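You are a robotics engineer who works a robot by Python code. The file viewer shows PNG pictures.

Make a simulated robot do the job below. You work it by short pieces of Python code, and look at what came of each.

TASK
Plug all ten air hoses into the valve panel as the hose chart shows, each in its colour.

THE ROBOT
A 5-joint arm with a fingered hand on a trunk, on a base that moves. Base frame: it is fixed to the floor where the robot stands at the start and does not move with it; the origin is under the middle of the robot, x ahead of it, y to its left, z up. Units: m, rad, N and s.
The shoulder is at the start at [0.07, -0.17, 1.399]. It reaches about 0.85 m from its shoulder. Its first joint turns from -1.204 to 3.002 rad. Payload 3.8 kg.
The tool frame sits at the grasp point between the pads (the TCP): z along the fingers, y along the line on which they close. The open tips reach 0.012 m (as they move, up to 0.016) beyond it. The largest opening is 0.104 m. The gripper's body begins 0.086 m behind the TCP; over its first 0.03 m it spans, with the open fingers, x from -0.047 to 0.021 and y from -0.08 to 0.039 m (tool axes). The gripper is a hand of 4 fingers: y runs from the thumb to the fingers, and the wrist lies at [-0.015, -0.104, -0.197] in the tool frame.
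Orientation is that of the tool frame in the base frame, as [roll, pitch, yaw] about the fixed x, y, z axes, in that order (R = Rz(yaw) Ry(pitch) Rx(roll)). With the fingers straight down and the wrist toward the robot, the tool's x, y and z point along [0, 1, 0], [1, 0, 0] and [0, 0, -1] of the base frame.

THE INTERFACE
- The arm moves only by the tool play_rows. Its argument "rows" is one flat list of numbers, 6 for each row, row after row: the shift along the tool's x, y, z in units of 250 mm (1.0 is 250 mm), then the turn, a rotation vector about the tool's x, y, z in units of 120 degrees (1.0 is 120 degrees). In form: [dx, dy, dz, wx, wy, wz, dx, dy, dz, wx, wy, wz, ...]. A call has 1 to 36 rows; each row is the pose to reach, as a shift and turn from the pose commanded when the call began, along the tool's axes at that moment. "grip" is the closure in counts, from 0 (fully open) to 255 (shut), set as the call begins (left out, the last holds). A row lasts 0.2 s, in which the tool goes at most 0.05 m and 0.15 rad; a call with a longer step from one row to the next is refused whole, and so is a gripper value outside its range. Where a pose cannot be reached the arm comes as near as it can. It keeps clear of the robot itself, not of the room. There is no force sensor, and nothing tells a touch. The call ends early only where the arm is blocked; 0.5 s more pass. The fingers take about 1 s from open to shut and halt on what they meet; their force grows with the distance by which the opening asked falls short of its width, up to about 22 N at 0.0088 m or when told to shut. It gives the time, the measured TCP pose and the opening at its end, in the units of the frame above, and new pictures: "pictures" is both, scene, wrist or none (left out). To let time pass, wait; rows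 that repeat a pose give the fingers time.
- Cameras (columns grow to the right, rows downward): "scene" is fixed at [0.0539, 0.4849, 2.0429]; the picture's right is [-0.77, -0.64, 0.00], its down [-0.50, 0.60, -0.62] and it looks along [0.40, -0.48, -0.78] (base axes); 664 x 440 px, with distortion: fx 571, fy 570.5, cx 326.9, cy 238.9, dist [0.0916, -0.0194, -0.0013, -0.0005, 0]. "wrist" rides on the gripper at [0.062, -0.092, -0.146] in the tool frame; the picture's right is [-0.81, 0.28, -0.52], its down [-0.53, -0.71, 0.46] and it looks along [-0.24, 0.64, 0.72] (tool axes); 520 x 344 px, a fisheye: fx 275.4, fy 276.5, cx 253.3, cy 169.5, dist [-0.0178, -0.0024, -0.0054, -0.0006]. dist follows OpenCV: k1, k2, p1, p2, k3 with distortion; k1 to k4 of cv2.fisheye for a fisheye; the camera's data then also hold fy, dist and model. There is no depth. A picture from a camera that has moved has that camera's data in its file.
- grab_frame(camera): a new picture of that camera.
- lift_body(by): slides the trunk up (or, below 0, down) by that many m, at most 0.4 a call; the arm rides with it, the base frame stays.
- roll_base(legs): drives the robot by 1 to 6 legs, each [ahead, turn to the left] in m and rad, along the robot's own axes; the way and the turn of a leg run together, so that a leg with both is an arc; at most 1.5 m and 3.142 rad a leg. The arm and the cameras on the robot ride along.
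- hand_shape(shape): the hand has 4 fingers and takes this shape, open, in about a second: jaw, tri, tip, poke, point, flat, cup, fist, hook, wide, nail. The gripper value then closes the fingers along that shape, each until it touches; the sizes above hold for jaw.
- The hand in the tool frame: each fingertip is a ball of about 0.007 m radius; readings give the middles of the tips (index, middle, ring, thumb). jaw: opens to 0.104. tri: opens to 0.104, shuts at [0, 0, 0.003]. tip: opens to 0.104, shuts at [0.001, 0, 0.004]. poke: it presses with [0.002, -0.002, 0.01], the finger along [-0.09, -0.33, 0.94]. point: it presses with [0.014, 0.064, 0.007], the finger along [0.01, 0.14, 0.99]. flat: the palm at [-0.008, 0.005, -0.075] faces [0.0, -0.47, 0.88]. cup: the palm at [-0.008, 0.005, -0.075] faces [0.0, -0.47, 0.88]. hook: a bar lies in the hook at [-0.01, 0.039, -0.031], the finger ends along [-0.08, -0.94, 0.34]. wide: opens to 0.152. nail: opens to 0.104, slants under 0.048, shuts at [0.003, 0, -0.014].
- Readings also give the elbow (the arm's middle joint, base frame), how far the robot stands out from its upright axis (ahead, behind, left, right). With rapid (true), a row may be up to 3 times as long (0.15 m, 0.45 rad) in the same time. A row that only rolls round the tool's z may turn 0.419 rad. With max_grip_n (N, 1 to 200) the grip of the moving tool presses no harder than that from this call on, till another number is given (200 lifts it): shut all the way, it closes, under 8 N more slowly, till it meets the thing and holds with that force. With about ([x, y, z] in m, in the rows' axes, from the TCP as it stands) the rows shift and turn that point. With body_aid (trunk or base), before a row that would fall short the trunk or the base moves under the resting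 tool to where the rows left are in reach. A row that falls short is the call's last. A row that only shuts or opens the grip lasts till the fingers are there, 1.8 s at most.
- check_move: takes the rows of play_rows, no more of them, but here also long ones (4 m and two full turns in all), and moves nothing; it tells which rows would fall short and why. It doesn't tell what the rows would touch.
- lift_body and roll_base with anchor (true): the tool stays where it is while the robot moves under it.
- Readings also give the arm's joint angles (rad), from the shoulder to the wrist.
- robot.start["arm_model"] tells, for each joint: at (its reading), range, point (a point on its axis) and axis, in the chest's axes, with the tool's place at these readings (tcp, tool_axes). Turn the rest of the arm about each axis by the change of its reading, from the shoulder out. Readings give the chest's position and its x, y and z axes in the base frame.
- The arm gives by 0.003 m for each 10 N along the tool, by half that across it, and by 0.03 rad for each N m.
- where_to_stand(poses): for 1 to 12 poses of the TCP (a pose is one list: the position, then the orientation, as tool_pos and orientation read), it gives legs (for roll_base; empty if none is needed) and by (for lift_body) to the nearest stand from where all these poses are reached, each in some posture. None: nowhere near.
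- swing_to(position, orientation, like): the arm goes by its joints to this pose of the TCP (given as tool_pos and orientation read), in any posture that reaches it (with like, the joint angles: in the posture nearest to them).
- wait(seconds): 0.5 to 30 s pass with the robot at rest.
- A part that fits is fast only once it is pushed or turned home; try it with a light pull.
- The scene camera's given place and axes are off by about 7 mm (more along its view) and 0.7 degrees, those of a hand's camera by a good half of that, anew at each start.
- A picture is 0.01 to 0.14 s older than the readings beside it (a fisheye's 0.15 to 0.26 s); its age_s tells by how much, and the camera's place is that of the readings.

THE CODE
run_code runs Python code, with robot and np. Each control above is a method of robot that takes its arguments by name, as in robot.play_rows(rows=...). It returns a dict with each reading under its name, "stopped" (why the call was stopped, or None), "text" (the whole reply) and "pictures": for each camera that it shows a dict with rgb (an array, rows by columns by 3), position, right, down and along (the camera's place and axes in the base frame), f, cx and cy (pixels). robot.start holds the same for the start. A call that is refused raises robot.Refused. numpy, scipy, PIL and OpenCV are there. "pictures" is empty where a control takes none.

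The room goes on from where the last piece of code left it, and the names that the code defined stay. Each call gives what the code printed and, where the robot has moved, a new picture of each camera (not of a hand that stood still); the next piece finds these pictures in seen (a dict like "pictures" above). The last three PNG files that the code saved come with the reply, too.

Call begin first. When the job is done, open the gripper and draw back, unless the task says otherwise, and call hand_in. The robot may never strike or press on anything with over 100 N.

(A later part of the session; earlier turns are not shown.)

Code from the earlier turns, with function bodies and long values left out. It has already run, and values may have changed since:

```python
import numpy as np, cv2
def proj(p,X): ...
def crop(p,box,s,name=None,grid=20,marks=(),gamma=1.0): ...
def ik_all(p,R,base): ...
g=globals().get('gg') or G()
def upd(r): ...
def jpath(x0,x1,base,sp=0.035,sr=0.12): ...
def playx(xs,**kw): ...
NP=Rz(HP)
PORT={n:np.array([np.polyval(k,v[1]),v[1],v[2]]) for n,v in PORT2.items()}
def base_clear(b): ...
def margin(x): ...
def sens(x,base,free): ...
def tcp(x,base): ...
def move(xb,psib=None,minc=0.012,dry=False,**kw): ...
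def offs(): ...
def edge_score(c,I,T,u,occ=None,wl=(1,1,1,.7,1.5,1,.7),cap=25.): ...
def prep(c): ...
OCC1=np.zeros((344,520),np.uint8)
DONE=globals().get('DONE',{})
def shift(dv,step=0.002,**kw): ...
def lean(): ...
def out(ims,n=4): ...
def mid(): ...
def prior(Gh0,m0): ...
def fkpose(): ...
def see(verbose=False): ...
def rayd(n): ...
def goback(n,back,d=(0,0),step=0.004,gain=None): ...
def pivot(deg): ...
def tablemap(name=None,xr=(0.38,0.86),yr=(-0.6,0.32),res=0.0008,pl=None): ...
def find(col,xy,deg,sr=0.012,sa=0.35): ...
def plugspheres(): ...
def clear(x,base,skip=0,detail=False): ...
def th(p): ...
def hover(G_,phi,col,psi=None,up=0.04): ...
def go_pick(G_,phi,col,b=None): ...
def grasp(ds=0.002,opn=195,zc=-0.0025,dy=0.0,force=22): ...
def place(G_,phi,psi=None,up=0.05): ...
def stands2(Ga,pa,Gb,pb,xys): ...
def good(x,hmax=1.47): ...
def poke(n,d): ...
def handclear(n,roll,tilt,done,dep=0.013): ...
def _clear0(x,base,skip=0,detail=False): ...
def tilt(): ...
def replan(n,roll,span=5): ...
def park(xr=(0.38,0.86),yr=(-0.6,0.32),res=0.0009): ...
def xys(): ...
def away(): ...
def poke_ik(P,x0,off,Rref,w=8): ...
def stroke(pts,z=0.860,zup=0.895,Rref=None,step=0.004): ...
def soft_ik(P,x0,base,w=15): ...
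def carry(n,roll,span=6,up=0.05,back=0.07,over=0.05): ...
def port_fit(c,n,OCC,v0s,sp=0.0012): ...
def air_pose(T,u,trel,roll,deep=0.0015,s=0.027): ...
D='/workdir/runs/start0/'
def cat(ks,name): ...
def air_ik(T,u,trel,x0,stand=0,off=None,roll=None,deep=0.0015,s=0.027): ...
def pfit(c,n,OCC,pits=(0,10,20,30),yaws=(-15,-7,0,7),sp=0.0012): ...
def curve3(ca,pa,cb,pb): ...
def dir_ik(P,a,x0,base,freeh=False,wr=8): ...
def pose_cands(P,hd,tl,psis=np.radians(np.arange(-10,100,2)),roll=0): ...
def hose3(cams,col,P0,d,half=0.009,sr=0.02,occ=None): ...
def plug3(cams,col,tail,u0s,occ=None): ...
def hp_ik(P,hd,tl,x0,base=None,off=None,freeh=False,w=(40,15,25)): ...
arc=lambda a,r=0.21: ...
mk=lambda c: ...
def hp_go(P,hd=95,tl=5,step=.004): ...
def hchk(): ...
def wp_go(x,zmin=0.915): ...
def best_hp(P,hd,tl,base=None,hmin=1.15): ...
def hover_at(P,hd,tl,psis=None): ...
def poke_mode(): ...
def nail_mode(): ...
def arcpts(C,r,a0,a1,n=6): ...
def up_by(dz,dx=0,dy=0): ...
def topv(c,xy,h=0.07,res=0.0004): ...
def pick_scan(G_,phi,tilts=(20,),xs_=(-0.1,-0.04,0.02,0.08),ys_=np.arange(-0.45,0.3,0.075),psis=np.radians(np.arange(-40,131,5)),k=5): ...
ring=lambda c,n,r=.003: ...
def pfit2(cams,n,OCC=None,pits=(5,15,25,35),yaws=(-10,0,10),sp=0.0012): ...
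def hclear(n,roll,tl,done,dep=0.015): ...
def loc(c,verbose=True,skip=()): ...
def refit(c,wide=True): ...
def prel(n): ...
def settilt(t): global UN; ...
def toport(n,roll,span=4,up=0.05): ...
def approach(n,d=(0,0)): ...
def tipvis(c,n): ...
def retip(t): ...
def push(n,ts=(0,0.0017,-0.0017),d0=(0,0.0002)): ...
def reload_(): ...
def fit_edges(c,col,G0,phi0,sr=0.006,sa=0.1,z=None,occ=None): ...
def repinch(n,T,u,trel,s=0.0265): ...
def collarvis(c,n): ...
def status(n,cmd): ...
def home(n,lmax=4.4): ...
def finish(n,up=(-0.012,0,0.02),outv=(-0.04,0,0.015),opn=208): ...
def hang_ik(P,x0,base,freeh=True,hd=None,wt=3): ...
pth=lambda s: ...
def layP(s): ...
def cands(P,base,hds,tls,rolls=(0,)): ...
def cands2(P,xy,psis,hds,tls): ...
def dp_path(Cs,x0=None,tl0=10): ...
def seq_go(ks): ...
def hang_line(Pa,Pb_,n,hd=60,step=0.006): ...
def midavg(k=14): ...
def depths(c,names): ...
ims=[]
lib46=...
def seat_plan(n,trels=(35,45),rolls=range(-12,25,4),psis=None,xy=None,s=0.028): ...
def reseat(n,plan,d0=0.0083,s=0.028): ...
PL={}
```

View /workdir/runs/start0/a3.txt

```text
     1	#### 17
     2	
     3	def edge_score(c,I,T,u,occ=None,wl=(1,1,1,.7,1.5,1,.7),cap=25.):
     4	    P,Q,L=plug_edges(c,T,u); a=proj(c,P); n=proj(c,Q)-a; n/=np.linalg.norm(n,axis=1)[:,None]+1e-9
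     5	    d=np.linalg.norm(samp(I,(a+.6*n)*3+1)-samp(I,(a-.6*n)*3+1),axis=1)/1.73
     6	    return (np.array(wl)[L]*cap*np.tanh(d/cap)*(1 if occ is None else occ)),a,L
     7	def prep(c): return cv2.resize(cv2.GaussianBlur(c['rgb'].astype(np.float32),(0,0),0.5),None,fx=3,fy=3,interpolation=cv2.INTER_CUBIC)
     8	def nm(cost,n,step=1.):
     9	    from scipy.optimize import minimize
    10	    return minimize(cost,np.zeros(n),method='Nelder-Mead',options=dict(initial_simplex=np.r_[np.zeros((1,n)),np.eye(n)*step],xatol=.01,fatol=.05)).x
    11	def edge_table(c,G_,phi,OCC=None,z=None):
    12	    I=prep(c); _,a,L=edge_score(c,I,G_+.026*uof(phi),uof(phi)); a=np.clip(a.round().astype(int),0,[c['rgb'].shape[1]-1,c['rgb'].shape[0]-1])
    13	    occ=None if OCC is None else (OCC[a[:,1],a[:,0]]==0)
    14	    f=lambda v:(G_+np.array([v[0],v[1],0])*.0005,phi+v[2]*.03)
    15	    def cost(v):
    16	        Gv,pv=f(v); s,_,_=edge_score(c,I,Gv+.026*uof(pv),uof(pv)); 
    17	        if occ is not None and len(occ)==len(s): s=s*occ
    18	        return -s.sum()+3*(v**2).sum()
    19	    return f(nm(cost,3))
    20	def fine(x,grip=None,n=None,**kw):
    21	    x=np.r_[x[:5],g.x[5]]; xs=jpath(g.x,x,g.base,0.004,0.03)
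    22	    if grip is not None: kw['grip']=grip
    23	    return playx(xs,**kw)
    24	def tipz(): return [round(float((g.pe+g.Re@np.array(g.r['fingertips'][i]))[2]),4) for i in (0,3)]
    25	def descend(G_,phi,up=0.008,grip=188):
    26	    x,e=pick_ik(G_,phi,np.r_[g.x[:5],g.x[5]-(g.p[2]-0.858)],off=offs()); print('pick ik',x,e.round(1))
    27	    if np.abs(e[:3]).max()>.5 or abs(e[3])>2.5 or abs(e[4])>7 or abs(e[5])>4: raise Exception('poor ik')
    28	    xs=jpath(g.x,np.r_[x[:5],g.x[5]],g.base,0.015,0.08); playx(xs,grip=grip); upd(robot.wait(seconds=.5))
    29	    lift(x[5]+up-g.x[5]); return look()
    30	
    31	#### 18
    32	
    33	OCC1=np.zeros((344,520),np.uint8)
    34	cv2.fillPoly(OCC1,[np.array([(304,113),(328,98),(400,120),(460,145),(520,125),(520,344),(400,344),(395,305),(345,243),(292,284),(240,275),(222,263),(223,247),(234,238),(260,237),(263,213),(250,214),(242,201),(256,178),(282,138)])],1)
    35	def settle(G_,phi,dz=0.0005):
    36	    x,e=pick_ik(G_,phi,np.r_[g.x[:5],g.x[5]-0.008],dz=dz,off=offs()); print('settle',(x-g.x).round(4),e.round(1))
    37	    fine(x); lift(x[5]-g.x[5]); return look()
    38	
    39	#### 19
    40	
    41	OCC2=np.zeros((344,520),np.uint8)
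    42	cv2.fillPoly(OCC2,[np.array([(304,113),(520,125),(520,344),(240,344),(227,250),(227,236),(231,228),(238,224),(258,222),(262,205),(282,138)])],1)
    43	def tcam(c):
    44	    t=camof(np.zeros(3),np.eye(3)); t['rgb']=c['rgb']; return t
    45	def hand_fit(c,Gh,uh,sy=0.0004,syaw=0.03,spitch=0.2,sz=0.001,sx=0.003,wide=False):
    46	    """plug pose in the tool frame; Gh is the sleeve middle"""
    47	    t=tcam(c); I=prep(t); ey=np.cross(np.cross(uh,[0,1,0]),uh); ey/=np.linalg.norm(ey); ez=np.cross(uh,ey)
    48	    def f(v):
    49	        u=Ro.from_rotvec(ey*v[3]*.03+ez*v[4]*.03).apply(uh); return Gh+(uh*v[0]+ey*v[1]+ez*v[2])*.0005,u
    50	    sg=np.array([sx/.0005,sy/.0005,sz/.0005,spitch/.03,syaw/.03])
    51	    def cost(v):
    52	        G_,u=f(v); s,a,L=edge_score(t,I,G_+.026*u,u,wl=(1,1,.8,0,1.6,1,0),cap=18.); a=np.clip(a.round().astype(int),0,[519,343])
    53	        return -(s*(OCC2[a[:,1],a[:,0]]==0))[L!=6].sum()+6*((v/sg)**2).sum()
    54	    R_=(-6,-3,0,3,6) if wide else (-2,0,2)
    55	    st_=sorted([np.array([a,0,b,p,0.]) for a in R_ for b in (-2,0,2) for p in (np.arange(-14,15,2) if wide else (-4,-2,0,2,4))],key=cost)[:3]
    56	    vs=[v0+nm(lambda v:cost(v+v0),5) for v0 in st_]; v=min(vs,key=cost); G_,u=f(v)
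    57	    return G_,u
    58	def hdesc(G_,u): return 'G %s tilt %.1f yaw %.1f tip %s'%((G_*1000).round(1),np.degrees(np.arctan2(u[2],u[0])),np.degrees(np.arcsin(u[1])),((G_+.026*u)*1000).round(1))
    59	def hshow(c,G_,u,s=9):
    60	    t=tcam(c); box=(196,194,256,250); im=crop(t,box,s,grid=10,gamma=.75); draw_plug(im,t,G_+.026*u,u,box,s); return im
    61	def held_on_table(c,G_,phi):
    62	    G4,p4=G_,phi
    63	    I=prep(c); f=lambda v:(G_+np.array([v[0],v[1],0])*.0005,phi+v[2]*.03)
    64	    def cost(v):
    65	        Gv,pv=f(v); s,a,L=edge_score(c,I,Gv+.026*uof(pv),uof(pv),wl=(1,1,.8,0,1.6,1,0),cap=18.); a=np.clip(a.round().astype(int),0,[519,343])
    66	        return -(s*(OCC2[a[:,1],a[:,0]]==0)).sum()+0.3*(v**2).sum()
    67	    st_=sorted([np.array([a,b,p],float) for a in range(-6,7,2) for b in range(-6,7,2) for p in(-3,0,3)],key=cost)[:3]
    68	    v=min([v0+nm(lambda v:cost(v+v0),3) for v0 in st_],key=cost); G4,p4=f(v)
    69	    return c['tR'].T@(G4-c['tp']),c['tR'].T@uof(p4)
    70	
    71	#### 20
    72	
    73	def rollof(R):
    74	    y=NP.T@R[:,1]; return np.arctan2(-y[2],-y[1])
    75	def ins_ik(n,back,x0,base=None,roll=None,off=None,d=(0,0),lean=(0,0)):
    76	    base=g.base if base is None else base
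    77	    dp,dR=off or (np.zeros(3),np.eye(3)); P=PORT[n]+NP@np.array([-back,d[0],d[1]]); a=NP@np.array([1,lean[0],lean[1]]); a/=np.linalg.norm(a); Th=g.Gh+.026*g.uh
    78	    def res(p,R):
    79	        p=p+dp; R=dR@R; r=np.r_[(p+R@Th-P)*1000,(R@g.uh-a)*100]
    80	        return r if roll is None else np.r_[r,(rollof(R)-roll)*5]
    81	    x,e=solve(res,x0,base,roll is not None,reg=0.02,hr=(1.1,1.482)); p,R=fkw(x,base)
    82	    return x,np.linalg.norm(res(p,R)[:6]),np.degrees(rollof(R))
    83	def plan_ins(n,roll,psis=None,span=10):
    84	    o=[]
    85	    for psi in (np.radians(np.arange(0,121,2)) if psis is None else psis):
    86	        b=np.array([g.base[0],g.base[1],psi])
    87	        if base_clear(b)<0.01: continue
    88	        v=best_ins(n,b,(roll,roll-span/2,roll+span/2,roll-span,roll+span),roll)
    89	        if not v: continue
    90	        x,e,r=ins_ik(n,0,v[1],b,np.radians(roll))
    91	        if e>0.3 or abs(r-roll)>span or margin(x)<0.08: continue
    92	        xp,ep,rp=ins_ik(n,0.055,x,b); xq,eq,rq=ins_ik(n,-0.014,x,b)
    93	        if ep>2 or eq>0.3: continue
    94	        sj,sf=sens(x,b,NP[:,0])
    95	        o.append((abs(r-roll)*.06+sj*.05+sf*.1+abs(rq-r)*.1+max(0,.2-min(margin(x),margin(xp)+.05))*5+abs(psi-g.base[2])*1.0+max(0,x[5]-1.44)*10,psi,x,xp,(round(rp),round(r,1),round(rq,1))))
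    96	    o.sort(key=lambda a:a[0]); return o
    97	def tipw(c=None):
    98	    p,R=(g.pe,g.Re) if c is None else (c['tp'],c['tR']); return p+R@(g.Gh+.026*g.uh),R@g.uh
    99	def rel(n,c=None):
   100	    T,u=tipw(c); e=NP.T@(T-PORT[n]); a=NP.T@u; return e,np.degrees(a[1:])
   101	
   102	#### 21
   103	
   104	def best_pick(G_,phi,base,tilts=None):
   105	    o=[]; t0=g.tilt
   106	    for t in (tilts or (t0,t0-3,t0+3)):
   107	        p,R=pick_pose(G_,phi,np.radians(t))
   108	        for x in ik_all(p,R,base):
   109	            if good(x,1.45) and clear(x,base,4)>0.008:
   110	                sj,sf=sens(x,base,R[:,1]); o.append((abs(t-t0)*.15+sj*.05+sf*.1+max(0,.25-margin(x))*5,x,t))
   111	        if o: break
   112	    return min(o,key=lambda a:a[0]) if o else None
   113	def pick_ik(G_,phi,x0,dz=0.001,freeh=True,off=None):
   114	    dp,dR=off or (np.zeros(3),np.eye(3)); P=np.array([G_[0],G_[1],ZA+dz]); tilt=np.radians(g.tilt)
   115	    def res(p,R):
   116	        p=p+dp; R=dR@R; e=Ro.from_matrix(R@Rgrasp(phi,tilt).T).as_rotvec()@Rz(phi)
   117	        return np.r_[(p+R@GT-P)*1000,e[0]*60,e[1]*15,e[2]*40]
   118	    x,e=solve(res,x0,g.base,freeh,reg=0.05); r=res(*fkw(x,g.base))
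   119	    return x,np.r_[r[:3],np.degrees(r[3:]/[60,15,40])]
   120	def sidehover(G_,phi,back=0.036,up=0.04,x0=None,base=None):
   121	    P=np.array([G_[0],G_[1],ZA+up])-back*uof(phi)
   122	    def res(p,R):
   123	        e=Ro.from_matrix(R@Rgrasp(phi,np.radians(g.tilt)).T).as_rotvec(); return np.r_[(p+R@GT-P)*1000,e*20]
   124	    return solve(res,g.x if x0 is None else x0,g.base if base is None else base,reg=0.5)[0]
   125	def pick_psi(G_,phi,w=1.0):
   126	    o=[]
   127	    for psi in np.radians(np.arange(-10,131,2)):
   128	        b=np.array([g.base[0],g.base[1],psi])
   129	        if base_clear(b)<0.01: continue
   130	        v=best_pick(G_,phi,b,(g.tilt,))
   131	        if v: o.append((v[0]+w*abs(psi-g.base[2]),psi,v[1]))
   132	    o.sort(key=lambda a:a[0]); return o
   133	def hover(G_,phi,col,psi=None,up=0.04):
   134	    b=np.array([g.base[0],g.base[1],g.base[2] if psi is None else psi]); v=best_pick(G_,phi,b)
   135	    if v is None: raise Exception('no pick here')
   136	    x=v[1].copy(); x[5]+=up; x=sidehover(G_,phi,x0=x,base=b); dh=min(0.06,1.485-x[5]); x[5]+=dh
   137	    upd(robot.play_rows(rows=[0]*6,grip=190)); move(x,b[2]); lift(-dh); c=look()
   138	    G1,p1=fit_table(c,col,G_,phi,sr=0.006,occ=OCC1); G2,p2=edge_table(c,G1,p1,OCC1); print('plug',G2,np.degrees(p2).round(1))
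   139	    return c,G2,p2
   140	def pshow(c,G_,p,half=36,s=6): return show_plug(c,G_+.026*uof(p),uof(p),half=half,s=s)
   141	def hcrop(c,s=6,box=(196,186,268,258)): return crop(c,box,s,grid=10,gamma=.75)
   142	def ft(): f=np.array(g.r['fingertips'])*1000; return 'idx %s th %s gap %.1f'%(f[0].round(1),f[3].round(1),np.linalg.norm(f[0]-f[3]))
   143	
   144	#### 22
   145	
   146	def gap(): f=np.array(g.r['fingertips']); return np.linalg.norm(f[0]-f[3])
   147	def lift_s(dh,step=0.02):
   148	    n=int(np.ceil(abs(dh)/step-1e-6)); h=g.x[5]+dh
   149	    for k in range(n): lift((h-g.x[5])/(n-k))
   150	def grasp(G2,p2,col,force=10,dz=0.0015,ds=0.0):
   151	    c=descend(G2-ds*uof(p2),p2); G3,p3=fit_table(c,col,G2,p2,sr=0.002,sa=.05,occ=OCC1); G3,p3=edge_table(c,G3,p3,OCC1); print('plug',G3,np.degrees(p3).round(1))
   152	    ims=[pshow(c,G3,p3)]
   153	    c=settle(G3-ds*uof(p3),p3,dz=dz); print('down',g.pe,tipz(),ft())
   154	    upd(robot.play_rows(rows=[0]*6*5,grip=255,max_grip_n=force)); cg=look()
   155	    Gh0,uh0=held_on_table(cg,G3,p3); print('shut',ft(),hdesc(Gh0,uh0)); ims.append(hshow(cg,Gh0,uh0,7))
   156	    lift(0.006); lift(0.012); c=look(); g.Gh,g.uh=hand_fit(c,Gh0,uh0); print('up',ft(),hdesc(g.Gh,g.uh)); ims.append(hshow(c,g.Gh,g.uh,7))
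   157	    g.ref=c
   158	    return ims
   159	
   160	#### 23
   161	
   162	def todown(G_,phi,dz):
   163	    x,e=pick_ik(G_,phi,g.x,dz=dz,freeh=False,off=offs()); fine(x); return e
   164	
   165	#### 24
   166	
   167	OCC2=np.zeros((344,520),np.uint8)
   168	cv2.fillPoly(OCC2,[np.array([(304,113),(520,125),(520,344),(232,344),(235,232),(238,221),(246,214),(258,214),(266,221),(270,212),(246,203),(250,185),(282,130)])],1)
   169	OCC1=np.zeros((344,520),np.uint8)
   170	cv2.fillPoly(OCC1,[np.array([(304,113),(520,125),(520,344),(220,344),(222,262),(232,245),(238,232),(250,228),(262,236),(267,236),(272,204),(254,202),(252,188),(282,130)])],1)
   171	def hshow(c,G_,u,s=8):
   172	    t=tcam(c); box=(200,178,276,238); im=crop(t,box,s,grid=10,gamma=.75); draw_plug(im,t,G_+.026*u,u,box,s); return im
   173	
   174	#### 25
   175	
   176	HS=np.array([[.003,.011,-.0145,.007],[.003,-.012,-.0145,.007],[.004,.028,-.024,.008],[.004,-.031,-.022,.009],[.005,.042,-.042,.009],[-.028,.015,-.036,.01],[.005,-.035,-.05,.015],[.005,-.035,-.07,.018],[.008,.03,-.07,.013],
   177	 [-0.012,-0.005,-0.09,.036],[-0.015,-0.05,-0.13,.04],[-0.015,-0.104,-0.197,.05],[0.064,-0.098,-0.156,.022]])
   178	NF=9
   179	P0F=np.array([np.polyval(k_face,0),0,0])
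   180	BOX=[((0,-.282,.914),(.1,.012,1.042)),((.006,-.224,1.04),(.1,-.048,1.064)),((0,.078,.908),(.1,.19,1.048)),((0,.088,1.04),(.1,.18,1.133)),((.01,.115,1.13),(.1,.155,1.165)),((.01,.18,.92),(.1,.235,1.12)),
   181	 ((0,-.462,.908),(.1,-.35,1.048)),((0,-.452,1.04),(.1,-.36,1.133)),((.01,-.425,1.13),(.1,-.385,1.195)),((.01,-.505,.92),(.1,-.45,1.04)),((.054,-3,0),(1,3,3))]
   182	BLO=np.array([b[0] for b in BOX]); BHI=np.array([b[1] for b in BOX])
   183	def clear(x,base,skip=0,detail=False):
   184	    P,rr,Pb=spheres(x,base)
   185	    Q=(P-P0F)@NP; dd=np.maximum(BLO[None]-Q[:,None],Q[:,None]-BHI[None]); db=(np.linalg.norm(np.maximum(dd,0),axis=2)+np.minimum(dd.max(2),0)).min(1)
   186	    dt=boxd(P,(0.39,-0.6,0.7),(1,0.34,ZT)); 
   187	    if skip: dt[:NF]=1
   188	    d=np.min([db,dt,boxd(P,(0.465,0.335,0),(1,1.5,2.2)),boxd(P,(-1,-2,0),(1,-1.25,1.1))],0)-rr
   189	    ds=boxd(Pb[:-1],(-.15,-.16,-1.5),(.2,.16,.45))-rr[:-1]
   190	    if detail: return d
   191	    if skip==2: return min(d[NF:].min(),ds.min(),d[:NF].min()+0.008)
   192	    return min(d.min(),ds.min())
   193	def ins_pose(n,roll,back=0):
   194	    tilt=np.arctan2(g.uh[2],g.uh[0]); R=Rgrasp(HP,tilt,roll); return PORT[n]-NP[:,0]*(0.017+back)-R@g.Gh,R
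   195	def best_ins(n,base,rolls,pref=None):
   196	    o=[]; pref=np.mean(rolls) if pref is None else pref
   197	    for r in rolls:
   198	        p,R=ins_pose(n,np.radians(r))
   199	        for x in ik_all(p,R,base):
   200	            if good(x) and clear(x,base,2)>0.004:
   201	                sj,sf=sens(x,base,NP[:,0]); o.append((abs(r-pref)*.03+sj*.05+sf*.1+max(0,.25-margin(x))*5,x,r))
   202	    return min(o,key=lambda a:a[0]) if o else None
   203	def plan_ins(n,roll,psis=None,span=10,xy=None):
   204	    o=[]; xy=g.base[:2] if xy is None else xy
   205	    for psi in (np.radians(np.arange(0,121,2)) if psis is None else psis):
   206	        b=np.array([xy[0],xy[1],psi])
   207	        if base_clear(b)<0.01: continue
   208	        v=best_ins(n,b,(roll,roll-span/2,roll+span/2,roll-span,roll+span),roll)
   209	        if not v: continue
   210	        x,e,r=ins_ik(n,0,v[1],b,np.radians(roll))
   211	        if e>0.3 or abs(r-roll)>span or margin(x)<0.08: continue
   212	        xp,ep,rp=ins_ik(n,0.05,x,b); xq,eq,rq=ins_ik(n,-0.012,x,b); cl=clear(xq,b,2)
   213	        if ep>2 or eq>0.3 or cl<0.002: continue
   214	        sj,sf=sens(x,b,NP[:,0])
   215	        o.append((abs(r-roll)*.06+sj*.05+sf*.1+abs(rq-r)*.1+max(0,.2-min(margin(x),margin(xp)+.05))*5+abs(psi-g.base[2])*1.0+max(0,x[5]-1.44)*10+max(0,.01-cl)*100,psi,x,xp,(round(rp),round(float(r),1),round(float(rq),1),round(float(cl),3))))
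   216	    o.sort(key=lambda a:a[0]); return o
   217	def pplan(o,k=3):
   218	    for a in o[:k]: print(round(a[0],2),round(a[1],2),a[2],a[4])
   219	
   220	#### 26
   221	
   222	g.hold=False
   223	def chk():
   224	    if g.hold and gap()<0.0175: g.hold=False; raise Exception('plug lost, gap %.4f at %s'%(gap(),g.p))
   225	def run_ops(ops,**kw):
   226	    xs=[]
   227	    def flush():
   228	        nonlocal xs
   229	        if xs and not playx(xs,**kw): raise Exception('arm move failed')
   230	        xs=[]; chk()
   231	    for op,v in ops:
   232	        if op=='a':
   233	            a=xs[-1] if xs else g.x; v=np.r_[v[:5],g.x[5]]; xs+=jpath(a,v,g.base,g.sp,g.sr)
   234	        elif op=='l':
   235	            if abs(v-g.x[5])>0.003: flush(); lift(v-g.x[5]); chk()
   236	        elif abs(v-g.base[2])>0.008: flush(); turn(v-g.base[2]); chk()
   237	    flush()
   238	
   239	#### 27
   240	
   241	DONE=globals().get('DONE',{})
   242	def loc(c,verbose=True,skip=()):
   243	    if not c.get('b'):
   244	        rgb=c['rgb']; p_=c['tp']+BIAS; R_=c['tR']; c=camof(p_,R_); c.update(rgb=rgb,tp=p_,tR=R_,b=1); g.pe=p_; g.c=c
   245	    I=gray(c); X=[];U=[];Wt=[];N=[]
   246	    for n,P in PORT.items():
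   247	        if n in DONE or n in skip: continue
   248	        d=P-c['position']; L=np.linalg.norm(d); cs=d@NP[:,0]/L
   249	        if L>0.33 or cs<0.17 or not visible(c,P,10)[0]: continue
   250	        uv=proj(c,P)
   251	        if 203<uv[0]<280 and 185<uv[1]<235: continue
   252	        o=refine_port(c,I,P,sr=0.003 if cs>.35 else 0.005)
   253	        if o is None or o[1]<4: continue
   254	        X.append(P); U.append(proj(c,o[0])); N.append(n)
   255	    if not X:
   256	        if verbose: print('loc: no ports')
   257	        return c
   258	    X=np.array(X);U=np.array(U); g.np=len(X)
   259	    f=lambda z:(c['tp']+z[:3],Ro.from_rotvec(z[3:]).as_matrix()@c['tR'])
   260	    s=least_squares(lambda z:np.r_[(proj(camof(*f(z)),X)-U).ravel()/.2,z[:3]/.0007,z[3:]/.0017],np.zeros(6),loss='soft_l1',x_scale=1e-3)
   261	    p,R=f(s.x); c2=camof(p,R); c2.update(b=1,rgb=c['rgb'],tp=p,tR=R); g.pe,g.Re,g.c=p,R,c2
   262	    if verbose: print('loc',N,'shift',(s.x[:3]*1000).round(1),'res',np.abs(proj(c2,X)-U).max(1).round(1))
   263	    return c2
   264	def prel(n):
   265	    e,a=rel(n); print('tip mm',(e*1000).round(1),'axis deg',a.round(1),ft())
   266	def goback(n,back,d=(0,0),step=0.004,off=None):
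   267	    """straight along the port axis to this standoff"""
   268	    off=off or offs(); e,a=rel(n); b0=-e[0]; k=int(np.ceil(abs(back-b0)/step-1e-6)) or 1; xs=[]; x=g.x
   269	    for t in np.linspace(0,1,k+1)[1:]:
   270	        x,err,r=ins_ik(n,b0+(back-b0)*t,x,off=off,d=d); xs.append(x)
   271	        if err>0.7: raise Exception('ik %s'%err)
   272	    pre=jpath(g.x,xs[0],g.base,0.006,0.04)
   273	    cl=pathclear(xs,g.base,2)
   274	    if cl<0.0: raise Exception('clear %s'%cl)
   275	    return playx(pre[:-1]+xs)
   276	def pview(c,n,s=6):
   277	    uv=proj(c,PORT[n]); x0=min(int(uv[0])-22,170); y0=min(int(uv[1])-20,165); box=(x0,y0,x0+max(100,262-x0),y0+max(70,232-y0)); s=s*100/(box[2]-box[0])*1.15
   278	    im=crop(c,box,s,grid=10,gamma=.75); T,u=tipw(c); draw_plug(im,c,T,u,box,s); d=ImageDraw.Draw(im)
   279	    for a in np.linspace(0,6.28,13):
   280	        x,y=proj(c,PORT[n]+NP@np.array([0,np.cos(a),np.sin(a)])*.0042); X=(x+.5-box[0])*s; Y=(y+.5-box[1])*s; d.ellipse([X-1,Y-1,X+1,Y+1],fill='red')
   281	    return im
   282	
   283	BIAS=np.array([-.0003,-.0004,-.0005])
   284	
   285	
```

View /workdir/runs/start0/a4.txt

```text
     1	#### 28
     2	
     3	def shift(dv,step=0.002,**kw):
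     4	    """move the plug by dv (panel axes: in, left, up), keeping its axis; roll is free"""
     5	    p0,Ra=fkw(g.x,g.base); Th=g.Gh+.026*g.uh; T0=p0+Ra@Th; a0=Ra@g.uh; dv=NP@np.array(dv,float); k=int(np.ceil(np.linalg.norm(dv)/step-1e-6)) or 1; xs=[]; x=g.x
     6	    for t in np.linspace(0,1,k+1)[1:]:
     7	        x,e=solve(lambda p,R:np.r_[(p+R@Th-T0-dv*t)*1000,(R@g.uh-a0)*100],x,g.base,reg=0.02); xs.append(x)
     8	    return playx(xs,**kw)
     9	def depth(c,n):
    10	    Gh,uh=hand_fit(c,g.Gh,g.uh,sx=0.01,wide=True); print(hdesc(Gh,uh),'| tip vs port',(NP.T@(c['tp']+c['tR']@(Gh+.026*uh)-PORT[n])*1000).round(1)); return Gh,uh
    11	
    12	#### 29
    13	
    14	def lean(): return round(float(-(g.cax[0,2]-0.0003)*1000),1)
    15	def seated(c,n,s=7):
    16	    """depth of the plug in port n, from its outline"""
    17	    I=prep(c); u=NP[:,0]; ds=np.arange(0.002,0.0111,0.0002); sc=[]
    18	    for d in ds:
    19	        e,a,L=edge_score(c,I,PORT[n]+u*d,u,wl=(0,.5,.5,.5,2,0,1.5),cap=25.); sc.append(e.sum())
    20	    d=g.dep=ds[int(np.argmax(sc))]; print(n,'depth %.1f mm'%(d*1000))
    21	    return show_plug(c,PORT[n]+u*0.009,u,half=36,s=s,gamma=.7)
    22	
    23	#### 30
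    24	
    25	GN=np.array([0.0045,-.003,-.0118]); UN=np.array([np.cos(.32),0,np.sin(.32)])
    26	def stands(G_,phi,n,roll,xys=None,span=6):
    27	    g.Gh,g.uh=GN.copy(),UN.copy(); o=[]
    28	    xys=xys or [tuple(g.base[:2])]+[(x,y) for x in(-0.06,0,0.06) for y in np.arange(-0.38,0.3,0.075)]
    29	    for xy in xys:
    30	        bs=[(xy[0],xy[1],a) for a in np.radians(np.arange(0,125,2.5))]; bs=[b for b in bs if base_clear(b)>0.02]
    31	        pk=[(b,best_pick(G_,phi,b,(g.tilt,))) for b in bs]; pk=[a for a in pk if a[1]]
    32	        if not pk: continue
    33	        ii=[(b,best_ins(n,b,(roll,roll-span,roll+span),roll)) for b in bs]; ii=[a for a in ii if a[1]]
    34	        mv=0.35*(np.linalg.norm(np.array(xy)-g.base[:2])>0.01)
    35	        c=[(mv+v[0]+w[0]+abs(b2[2]-b[2])*1.2+0.1*np.abs(v[1]-w[1]).sum()+max(0,.9-w[1][2])*1.5+max(0,w[1][5]-1.42)*10+0.05*abs(w[2]-roll),b,b2[2],v,w) for b,v in pk for b2,w in ii]
    36	        if c: o.append(min(c,key=lambda a:a[0]))
    37	    o.sort(key=lambda a:a[0]); return o
    38	def away():
    39	    """hand up and back from the panel"""
    40	    P=tcp(g.x,g.base); Q=np.array([min(P[0],0.66),P[1],max(P[2],1.03)])
    41	    if np.linalg.norm(Q-P)>0.01: goj(posik(Q,g.x,g.base)[0],0.01)
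    42	def goto_stand(b):
    43	    if np.linalg.norm(np.array(b[:2])-g.base[:2])>0.012:
    44	        g.sp,g.sr=0.04,0.13; away(); lift(max(0,1.40-g.x[5])); tuck(); travel(b)
    45	def go_pick(G_,phi,col,b=None):
    46	    g.sp,g.sr=0.04,0.13
    47	    if b is not None: goto_stand(b)
    48	    away()
    49	    o=pick_psi(G_,phi,0)
    50	    if not o: raise Exception('no pick heading')
    51	    psi=min(o,key=lambda a:a[0]+2*abs(a[1]-(g.base[2] if b is None else b[2])))[1]
    52	    c,G2,p2=hover(G_,phi,col,psi); g.pk=(G2,p2,col); return pshow(c,G2,p2)
    53	def grasp(ds=0.002,opn=195,zc=-0.0025,dy=0.0):
    54	    G2,p2,col=g.pk; Gg=G2-ds*uof(p2)+dy*uof(p2+np.pi/2); g.sp,g.sr=0.02,0.09
    55	    x,e=pick_ik(Gg,p2,np.r_[g.x[:5],g.x[5]-0.04],dz=0,off=offs())
    56	    if np.abs(e[:3]).max()>.5 or abs(e[3])>2.5 or abs(e[4])>4 or abs(e[5])>4: raise Exception('poor ik %s'%e)
    57	    upd(robot.play_rows(rows=[0]*6,grip=opn)); playx(jpath(g.x,np.r_[x[:5],g.x[5]],g.base,0.015,0.08)); lift(x[5]+0.008-g.x[5]); c=look()
    58	    G3,p3=fit_table(c,col,G2,p2,sr=0.002,sa=.05,occ=OCC1); G3,p3=edge_table(c,G3,p3,OCC1); print('refit',((G3-G2)*1000).round(1),np.degrees(p3-p2).round(1))
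    59	    if np.linalg.norm(G3-G2)>0.004 or abs(p3-p2)>0.12: G3,p3=G2,p2; print('kept hover fit')
    60	    ims=[pshow(c,G3,p3,s=5)]; Gg=G3-ds*uof(p3)+dy*uof(p3+np.pi/2)
    61	    x,e=pick_ik(Gg,p3,g.x,dz=0.006,freeh=False,off=offs()); x2,e2=pick_ik(Gg,p3,x,dz=zc,freeh=False,off=offs())
    62	    if abs(e2[4])>2.5 or abs(e2[3])>1.5 or abs(e2[5])>3:
    63	        xf,ef=pick_ik(Gg,p3,g.x,dz=0,off=offs()); print('trunk fix',e2.round(1),round(xf[5]-g.x[5],4))
    64	        if xf[5]-g.x[5]<-0.012:
    65	            fine(pick_ik(Gg,p3,g.x,dz=0.006+g.x[5]-xf[5],freeh=False,off=offs())[0])
    66	        if abs(xf[5]-g.x[5])>0.005: lift(xf[5]-g.x[5]); look()
    67	        x,e=pick_ik(Gg,p3,g.x,dz=0.006,freeh=False,off=offs()); x2,e2=pick_ik(Gg,p3,x,dz=zc,freeh=False,off=offs())
    68	    playx(jpath(g.x,x,g.base,.004,.03)+jpath(x,x2,g.base,.003,.03)); c=look(); print('down',e2.round(1),tipz())
    69	    if 0.858<np.mean(tipz())<0.861:
    70	        fine(pick_ik(Gg,p3,g.x,dz=np.mean(tipz())-ZA-0.002,freeh=False,off=offs())[0]); c=look(); print('down2',tipz())
    71	    if np.mean(tipz())>0.8588 or max(tipz())>0.8602: out(ims+[pshow(c,G3,p3,s=5)]); lift(0.02); raise Exception('tips not down')
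    72	    upd(robot.play_rows(rows=[0]*6*5,grip=255,max_grip_n=10)); cg=look()
    73	    m0=mid(); Gh0,uh0=held_on_table(cg,G3,p3); print('shut',ft(),hdesc(Gh0,uh0)); ims.append(hshow(cg,Gh0,uh0,6))
    74	    lift(0.008); lift(0.014); upd(robot.play_rows(rows=[0]*6*2,grip=255,max_grip_n=22)); c=look()
    75	    f=np.array(g.r['fingertips']); g.G0=prior(Gh0,m0); g.u0=uh0
    76	    g.Gh,g.uh=hand_fit(c,g.G0,uh0); print('up',ft(),hdesc(g.Gh,g.uh)); ims.append(hshow(c,g.Gh,g.uh,6))
    77	    g.hold=True; chk(); g.G0,g.u0=g.Gh.copy(),g.uh.copy()
    78	    return ims
    79	def refit(c,wide=True):
    80	    g.Gh,g.uh=hand_fit(c,g.G0,g.u0,wide=wide); print('hand',hdesc(g.Gh,g.uh)); return hshow(c,g.Gh,g.uh,6)
    81	def carry(n,roll,span=6,up=0.05):
    82	    g.sp,g.sr=0.022,0.09; o=plan_ins(n,roll,span=span); pplan(o,1)
    83	    if not o: raise Exception('no insertion plan')
    84	    g.plan=o[0]; lift(min(up,1.485-g.x[5])); chk(); move(o[0][3],o[0][1])
    85	    upd(robot.play_rows(rows=[0]*6,grip=255,max_grip_n=200)); c=see(True); im=refit(c); prel(n); return [im]
    86	def approach(n,d=(0,0)):
    87	    x,e,r=ins_ik(n,-0.014,g.x,off=offs(),d=d); cl=clear(x,g.base,2); print('final roll %.1f clear %.3f err %.2f'%(r,cl,e))
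    88	    if cl<0.002 or e>0.5: raise Exception('replan')
    89	    goback(n,0.02,d,step=.008); c=loc(look()); refit(c,False); prel(n)
    90	    goback(n,0.005,d); c=loc(look()); prel(n); return [pview(c,n,5)]
    91	def slip(c):
    92	    t=tcam(c); I=prep(t); ey=np.cross(np.cross(g.uh,[0,1,0]),g.uh); ey/=np.linalg.norm(ey); best=(-1,0,0)
    93	    for s in np.arange(-0.001,0.0111,0.00025):
    94	        for y in np.arange(-0.003,0.0031,0.0005):
    95	            P,Q,L=plug_edges(t,g.Gh+(.026-s)*g.uh+y*ey,g.uh); k=L==4; a=proj(t,P[k]); nn=proj(t,Q[k])-a; nn/=np.linalg.norm(nn,axis=1)[:,None]
    96	            A=samp(I,(a+1.2*nn)*3+1); B=samp(I,(a-1.2*nn)*3+1); ok=OCC2[a[:,1].round().astype(int),a[:,0].round().astype(int)]==0
    97	            sat=lambda X:X.max(1)-X.min(1)
    98	            v=(A.mean(1)-B.mean(1)) if g.pk[2]=='black' else (sat(B)-sat(A))
    99	            v=(v*ok).sum()
   100	            if v>best[0]: best=(v,s,y)
   101	    return best[1],best[2]
   102	def status(n,cmd):
   103	    c=loc(look(),False); e,a=rel(n); s,y=slip(c); print('cmd %.0f hand %s slip %.1f side %.1f depth %.1f lean %.1f gap %.1f'%(cmd*1000,(e*1000).round(1),s*1000,y*1000,(e[0]-s)*1000,lean()-g.l0,gap()*1000)); return c,e[0]-s,s
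   104	def push(n,d=(0,0)):
   105	    g.l0=lean(); goback(n,-0.003,d,step=.002); g.cmd=0.003; c,dep,s=status(n,g.cmd); ims=[pview(c,n,5)]
   106	    if dep<0.0012: print('NOT ENTERED'); return ims,False
   107	    for st_ in (0.003,0.003,0.003,0.003,0.002,0.002,0.002,0.002):
   108	        shift((st_,0,0)); g.cmd+=st_; c,dep,s=status(n,g.cmd)
   109	        if g.cmd<0.0061 and dep<0.0028: print('NOT ENTERED'); return ims+[pview(c,n,5)],False
   110	        if dep>0.0072 and lean()-g.l0>1.3: return ims+[pview(c,n,5)],True
   111	        if s>0.008 or lean()-g.l0>5.5 or gap()<0.016: break
   112	    print('NO CLICK'); return ims+[pview(c,n,5)],False
   113	def finish(n,up=(-0.012,0,0.02),out=(-0.04,0,0.015),opn=190):
   114	    b=(lean()-g.l0+1.1)*0.0029; shift((-b,0,0)); g.cmd-=b; c,dep,s=status(n,g.cmd)
   115	    if dep<0.007: print('CAME OUT?'); return [pview(c,n,5)]
   116	    shift((max(0.0005,-(lean()-g.l0)*0.003),0,0)); g.hold=False
   117	    upd(robot.play_rows(rows=[0]*6*2,grip=opn)); shift(up,step=.005); shift(out,step=.01); DONE[n]=g.pk[2]; c=see()
   118	    return [seated(c,n,5)]
   119	def out(ims,n=4): g.k+=1; tile(ims,min(n,len(ims)),'o%d.png'%g.k)
   120	
   121	def mid(): f=np.array(g.r['fingertips']); return (f[0]+f[3])/2
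   122	def prior(Gh0,m0):
   123	    a=Gh0+mid()-m0; b=mid()+np.array([0,-.0011,.0027]); b[0]=a[0]; print('priors',(a*1000).round(1),(b*1000).round(1)); return (a+b)/2
   124	
   125	#### 32
   126	
   127	def pivot(deg):
   128	    """lean the hand about the pinch; the plug keeps its place"""
   129	    p0,Ra=fkw(g.x,g.base); G0=p0+Ra@g.Gh; a0=Ra@g.uh; xs=[]; x=g.x; k=int(abs(deg)/2.5)+1
   130	    for t in np.linspace(0,1,k+1)[1:]:
   131	        u=Ry(-np.radians(deg*t))@g.uh
   132	        x,e=solve(lambda p,R:np.r_[(p+R@g.Gh-G0)*1000,(R@u-a0)*100],x,g.base,reg=0.02); xs.append(x)
   133	        if e>0.7: raise Exception('pivot ik %s'%e)
   134	    print('pivot roll %.1f -> %.1f'%(np.degrees(rollof(Ra)),np.degrees(rollof(fkw(x,g.base)[1]))))
   135	    if pathclear(xs,g.base,2)<0: raise Exception('pivot clear')
   136	    playx(xs); g.uh=u
   137	
   138	#### 33
   139	
   140	def tablemap(name=None,xr=(0.38,0.86),yr=(-0.6,0.32),res=0.0008,pl=None):
   141	    g.S=scene(); im=ortho(g.S,ZA,xr,yr,res); d=ImageDraw.Draw(im); f=lambda X:((yr[1]-X[1])/res,(xr[1]-X[0])/res)
   142	    for key,(G_,p_,col) in (pl or {}).items():
   143	        d.line([f(G_+.03*uof(p_)),f(G_+.05*uof(p_))],fill='magenta'); d.text(f(G_+.06*uof(p_)),key,fill='white')
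   144	    g.k+=1; im.save(name or 'o%d.png'%g.k); return im
   145	def find(col,xy,deg,sr=0.012,sa=0.35):
   146	    G_,p=fit_table(g.S,col,xy,np.radians(deg),sr=sr,sa=sa); print(col,G_[:2],round(np.degrees(p))); return G_,p,col
   147	
   148	#### 34
   149	
   150	def plugspheres():
   151	    P=[];r=[]
   152	    for n in DONE:
   153	        for s,rr in ((.006,.006),(.014,.006),(.022,.006),(.031,.004),(.042,.003)): P.append(PORT[n]-NP[:,0]*s); r.append(rr)
   154	    return np.array(P).reshape(-1,3),np.array(r)
   155	_clear0=globals().get('_clear0') or clear
   156	def clear(x,base,skip=0,detail=False):
   157	    d0=_clear0(x,base,skip,detail); P,rr,_=spheres(x,base); Q,r=plugspheres()
   158	    d=(np.linalg.norm(P[:,None]-Q[None],axis=2)-r[None]).min(1)-rr
   159	    if detail: return np.minimum(d0,d)
   160	    return min(d0,d.min()+(0.002 if skip==2 else 0))
   161	
   162	#### 35
   163	
   164	g.rev=False
   165	def th(p): return p+np.pi*g.rev
   166	def hover(G_,phi,col,psi=None,up=0.04):
   167	    b=np.array([g.base[0],g.base[1],g.base[2] if psi is None else psi]); v=best_pick(G_,th(phi),b)
   168	    if v is None: raise Exception('no pick here')
   169	    x=v[1].copy(); x[5]+=up; x=sidehover(G_,th(phi),x0=x,base=b,back=0.036+0.006*g.rev); dh=min(0.08,1.485-x[5]); x[5]+=dh
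   170	    if dh<0.06: xa=posik(tcp(x,b)+[0,0,0.06-dh],x,b)[0]
   171	    upd(robot.play_rows(rows=[0]*6,grip=190))
   172	    if dh<0.06: move(xa,b[2]); goj(x,0.005)
   173	    else: move(x,b[2])
   174	    lift(-dh); c=look()
   175	    G1,p1=fit_table(c,col,G_,phi,sr=0.006,occ=OCC1); G2,p2=edge_table(c,G1,p1,OCC1); print('plug',G2,np.degrees(p2).round(1),'moved',((G2-G_)*1000).round(1))
   176	    return c,G2,p2
   177	def go_pick(G_,phi,col,b=None):
   178	    g.sp,g.sr=0.04,0.13
   179	    if b is not None: goto_stand(b)
   180	    away(); o=pick_psi(G_,th(phi),0)
   181	    if not o: raise Exception('no pick heading')
   182	    psi=min(o,key=lambda a:a[0]+2*abs(a[1]-(g.base[2] if b is None else b[2])))[1]
   183	    c,G2,p2=hover(G_,phi,col,psi); g.pk=(G2,p2,col); return pshow(c,G2,p2,s=5)
   184	def grasp(ds=0.002,opn=195,zc=-0.0025,dy=0.0,force=22):
   185	    G2,p2,col=g.pk; tg=lambda G_,p:G_-ds*uof(p)+dy*uof(p+np.pi/2); Gg=tg(G2,p2); g.sp,g.sr=0.02,0.09
   186	    x,e=pick_ik(Gg,th(p2),np.r_[g.x[:5],g.x[5]-0.04],dz=0,off=offs())
   187	    if np.abs(e[:3]).max()>.5 or abs(e[3])>2.5 or abs(e[4])>4 or abs(e[5])>4: raise Exception('poor ik %s'%e)
   188	    if g.x[5]-x[5]<0.03: lift(min(x[5]+0.035,1.487)-g.x[5])
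   189	    upd(robot.play_rows(rows=[0]*6,grip=opn)); playx(jpath(g.x,np.r_[x[:5],g.x[5]],g.base,0.015,0.08)); lift(x[5]+0.009-g.x[5]); c=look()
   190	    G3,p3=fit_table(c,col,G2,p2,sr=0.002,sa=.05,occ=OCC1); G3,p3=edge_table(c,G3,p3,OCC1); print('refit',((G3-G2)*1000).round(1),np.degrees(p3-p2).round(1))
   191	    if np.linalg.norm(G3-G2)>0.004 or abs(p3-p2)>0.12: G3,p3=G2,p2; print('kept hover fit')
   192	    ims=[pshow(c,G3,p3,s=5)]; Gg=tg(G3,p3); t3=th(p3)
   193	    two=lambda:(lambda x:(x,*pick_ik(Gg,t3,x,dz=zc,freeh=False,off=offs())))(pick_ik(Gg,t3,g.x,dz=0.006,freeh=False,off=offs())[0])
   194	    x,x2,e2=two()
   195	    if abs(e2[4])>2.5 or abs(e2[3])>1.5 or abs(e2[5])>3:
   196	        xf,ef=pick_ik(Gg,t3,g.x,dz=0,off=offs()); print('trunk fix',e2.round(1),round(xf[5]-g.x[5],4))
   197	        if xf[5]-g.x[5]<-0.006: fine(pick_ik(Gg,t3,g.x,dz=0.005+g.x[5]-xf[5],freeh=False,off=offs())[0])
   198	        if abs(xf[5]-g.x[5])>0.005: lift(xf[5]-g.x[5]); look()
   199	        x,x2,e2=two()
   200	    playx(jpath(g.x,x,g.base,.004,.03)+jpath(x,x2,g.base,.003,.03)); c=look(); print('down',e2.round(1),tipz())
   201	    if 0.8586<np.mean(tipz())<0.862:
   202	        fine(pick_ik(Gg,t3,g.x,dz=np.mean(tipz())-ZA-0.002,freeh=False,off=offs())[0]); c=look(); print('down2',tipz())
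   203	    if np.mean(tipz())>0.8602 or max(tipz())>0.8618: out(ims+[pshow(c,G3,p3,s=5)]); lift(0.025); raise Exception('tips not down')
   204	    upd(robot.play_rows(rows=[0]*6*5,grip=255,max_grip_n=10)); cg=look(); m0=mid()
   205	    Gh0,uh0=held_on_table(cg,G3,p3); print('shut',ft(),hdesc(Gh0,uh0)); ims.append(hshow(cg,Gh0,uh0,5))
   206	    lift(0.008); lift(0.014); upd(robot.play_rows(rows=[0]*6*2,grip=255,max_grip_n=force)); c=look()
   207	    g.G0=prior(Gh0,m0); g.u0=uh0
   208	    g.Gh,g.uh=hand_fit(c,g.G0,uh0); print('up',ft(),hdesc(g.Gh,g.uh)); ims.append(hshow(c,g.Gh,g.uh,5))
   209	    g.hold=True; chk(); g.G0,g.u0=g.Gh.copy(),g.uh.copy()
   210	    return ims
   211	def place(G_,phi,psi=None,up=0.05):
   212	    """set the held plug down with its sleeve at G_, pointing along phi"""
   213	    G_=np.array([G_[0],G_[1],ZA]); o=pick_psi(G_,th(phi),1.0)
   214	    if psi is not None: o.sort(key=lambda a:a[0]+3*abs(a[1]-psi))
   215	    _,psi,x=o[0]; x=x.copy(); dh=min(up,1.487-x[5]); x[5]+=dh
   216	    lift(min(up-0.015,1.487-g.x[5])); chk(); move(x,psi); look()
   217	    x,e=pick_ik(G_,th(phi),np.r_[g.x[:5],g.x[5]-dh],dz=0.002,off=offs()); fine(x); lift(x[5]+0.004-g.x[5]); look()
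   218	    fine(pick_ik(G_,th(phi),g.x,dz=0.002,freeh=False,off=offs())[0]); look(); print('placed',tipz())
   219	    g.hold=False; upd(robot.play_rows(rows=[0]*6*2,grip=195)); lift(min(0.07,1.487-g.x[5]))
   220	def stands2(Ga,pa,Gb,pb,xys):
   221	    o=[]
   222	    for xy in xys:
   223	        bs=[(xy[0],xy[1],a) for a in np.radians(np.arange(0,125,4))]; bs=[b for b in bs if base_clear(b)>0.02]
   224	        A=[(b,best_pick(Ga,th(pa),b,(g.tilt,))) for b in bs]; A=[a for a in A if a[1]]
   225	        if not A: continue
   226	        B=[(b,best_pick(Gb,th(pb),b,(g.tilt,))) for b in bs]; B=[a for a in B if a[1]]
   227	        mv=0.35*(np.linalg.norm(np.array(xy)-g.base[:2])>0.01)
   228	        c=[(mv+v[0]+w[0]+abs(b2[2]-b[2])*1.2+0.15*np.abs(v[1]-w[1]).sum(),b,b2[2],v,w) for b,v in A for b2,w in B]
   229	        if c: o.append(min(c,key=lambda a:a[0]))
   230	    o.sort(key=lambda a:a[0]); return o
   231	
   232	def good(x,hmax=1.47): return margin(x)>0.07 and 1.02<x[5]<hmax and x[2]>0.45 and abs(x[1])>0.2
   233	
   234	def rehover():
   235	    G_,phi,col=g.pk; P=tcp(g.x,g.base)
   236	    if P[2]<0.89: lift(min(0.896-P[2],1.487-g.x[5]))
   237	    goj(sidehover(G_,th(phi),back=0.036),0.005); c=look()
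   238	    G1,p1=fit_table(c,col,G_,phi,sr=0.006,occ=OCC1); G2,p2=edge_table(c,G1,p1,OCC1); print('plug',G2,np.degrees(p2).round(1),'moved',((G2-G_)*1000).round(1)); g.pk=(G2,p2,col); return pshow(c,G2,p2,s=5)
   239	
   240	
```

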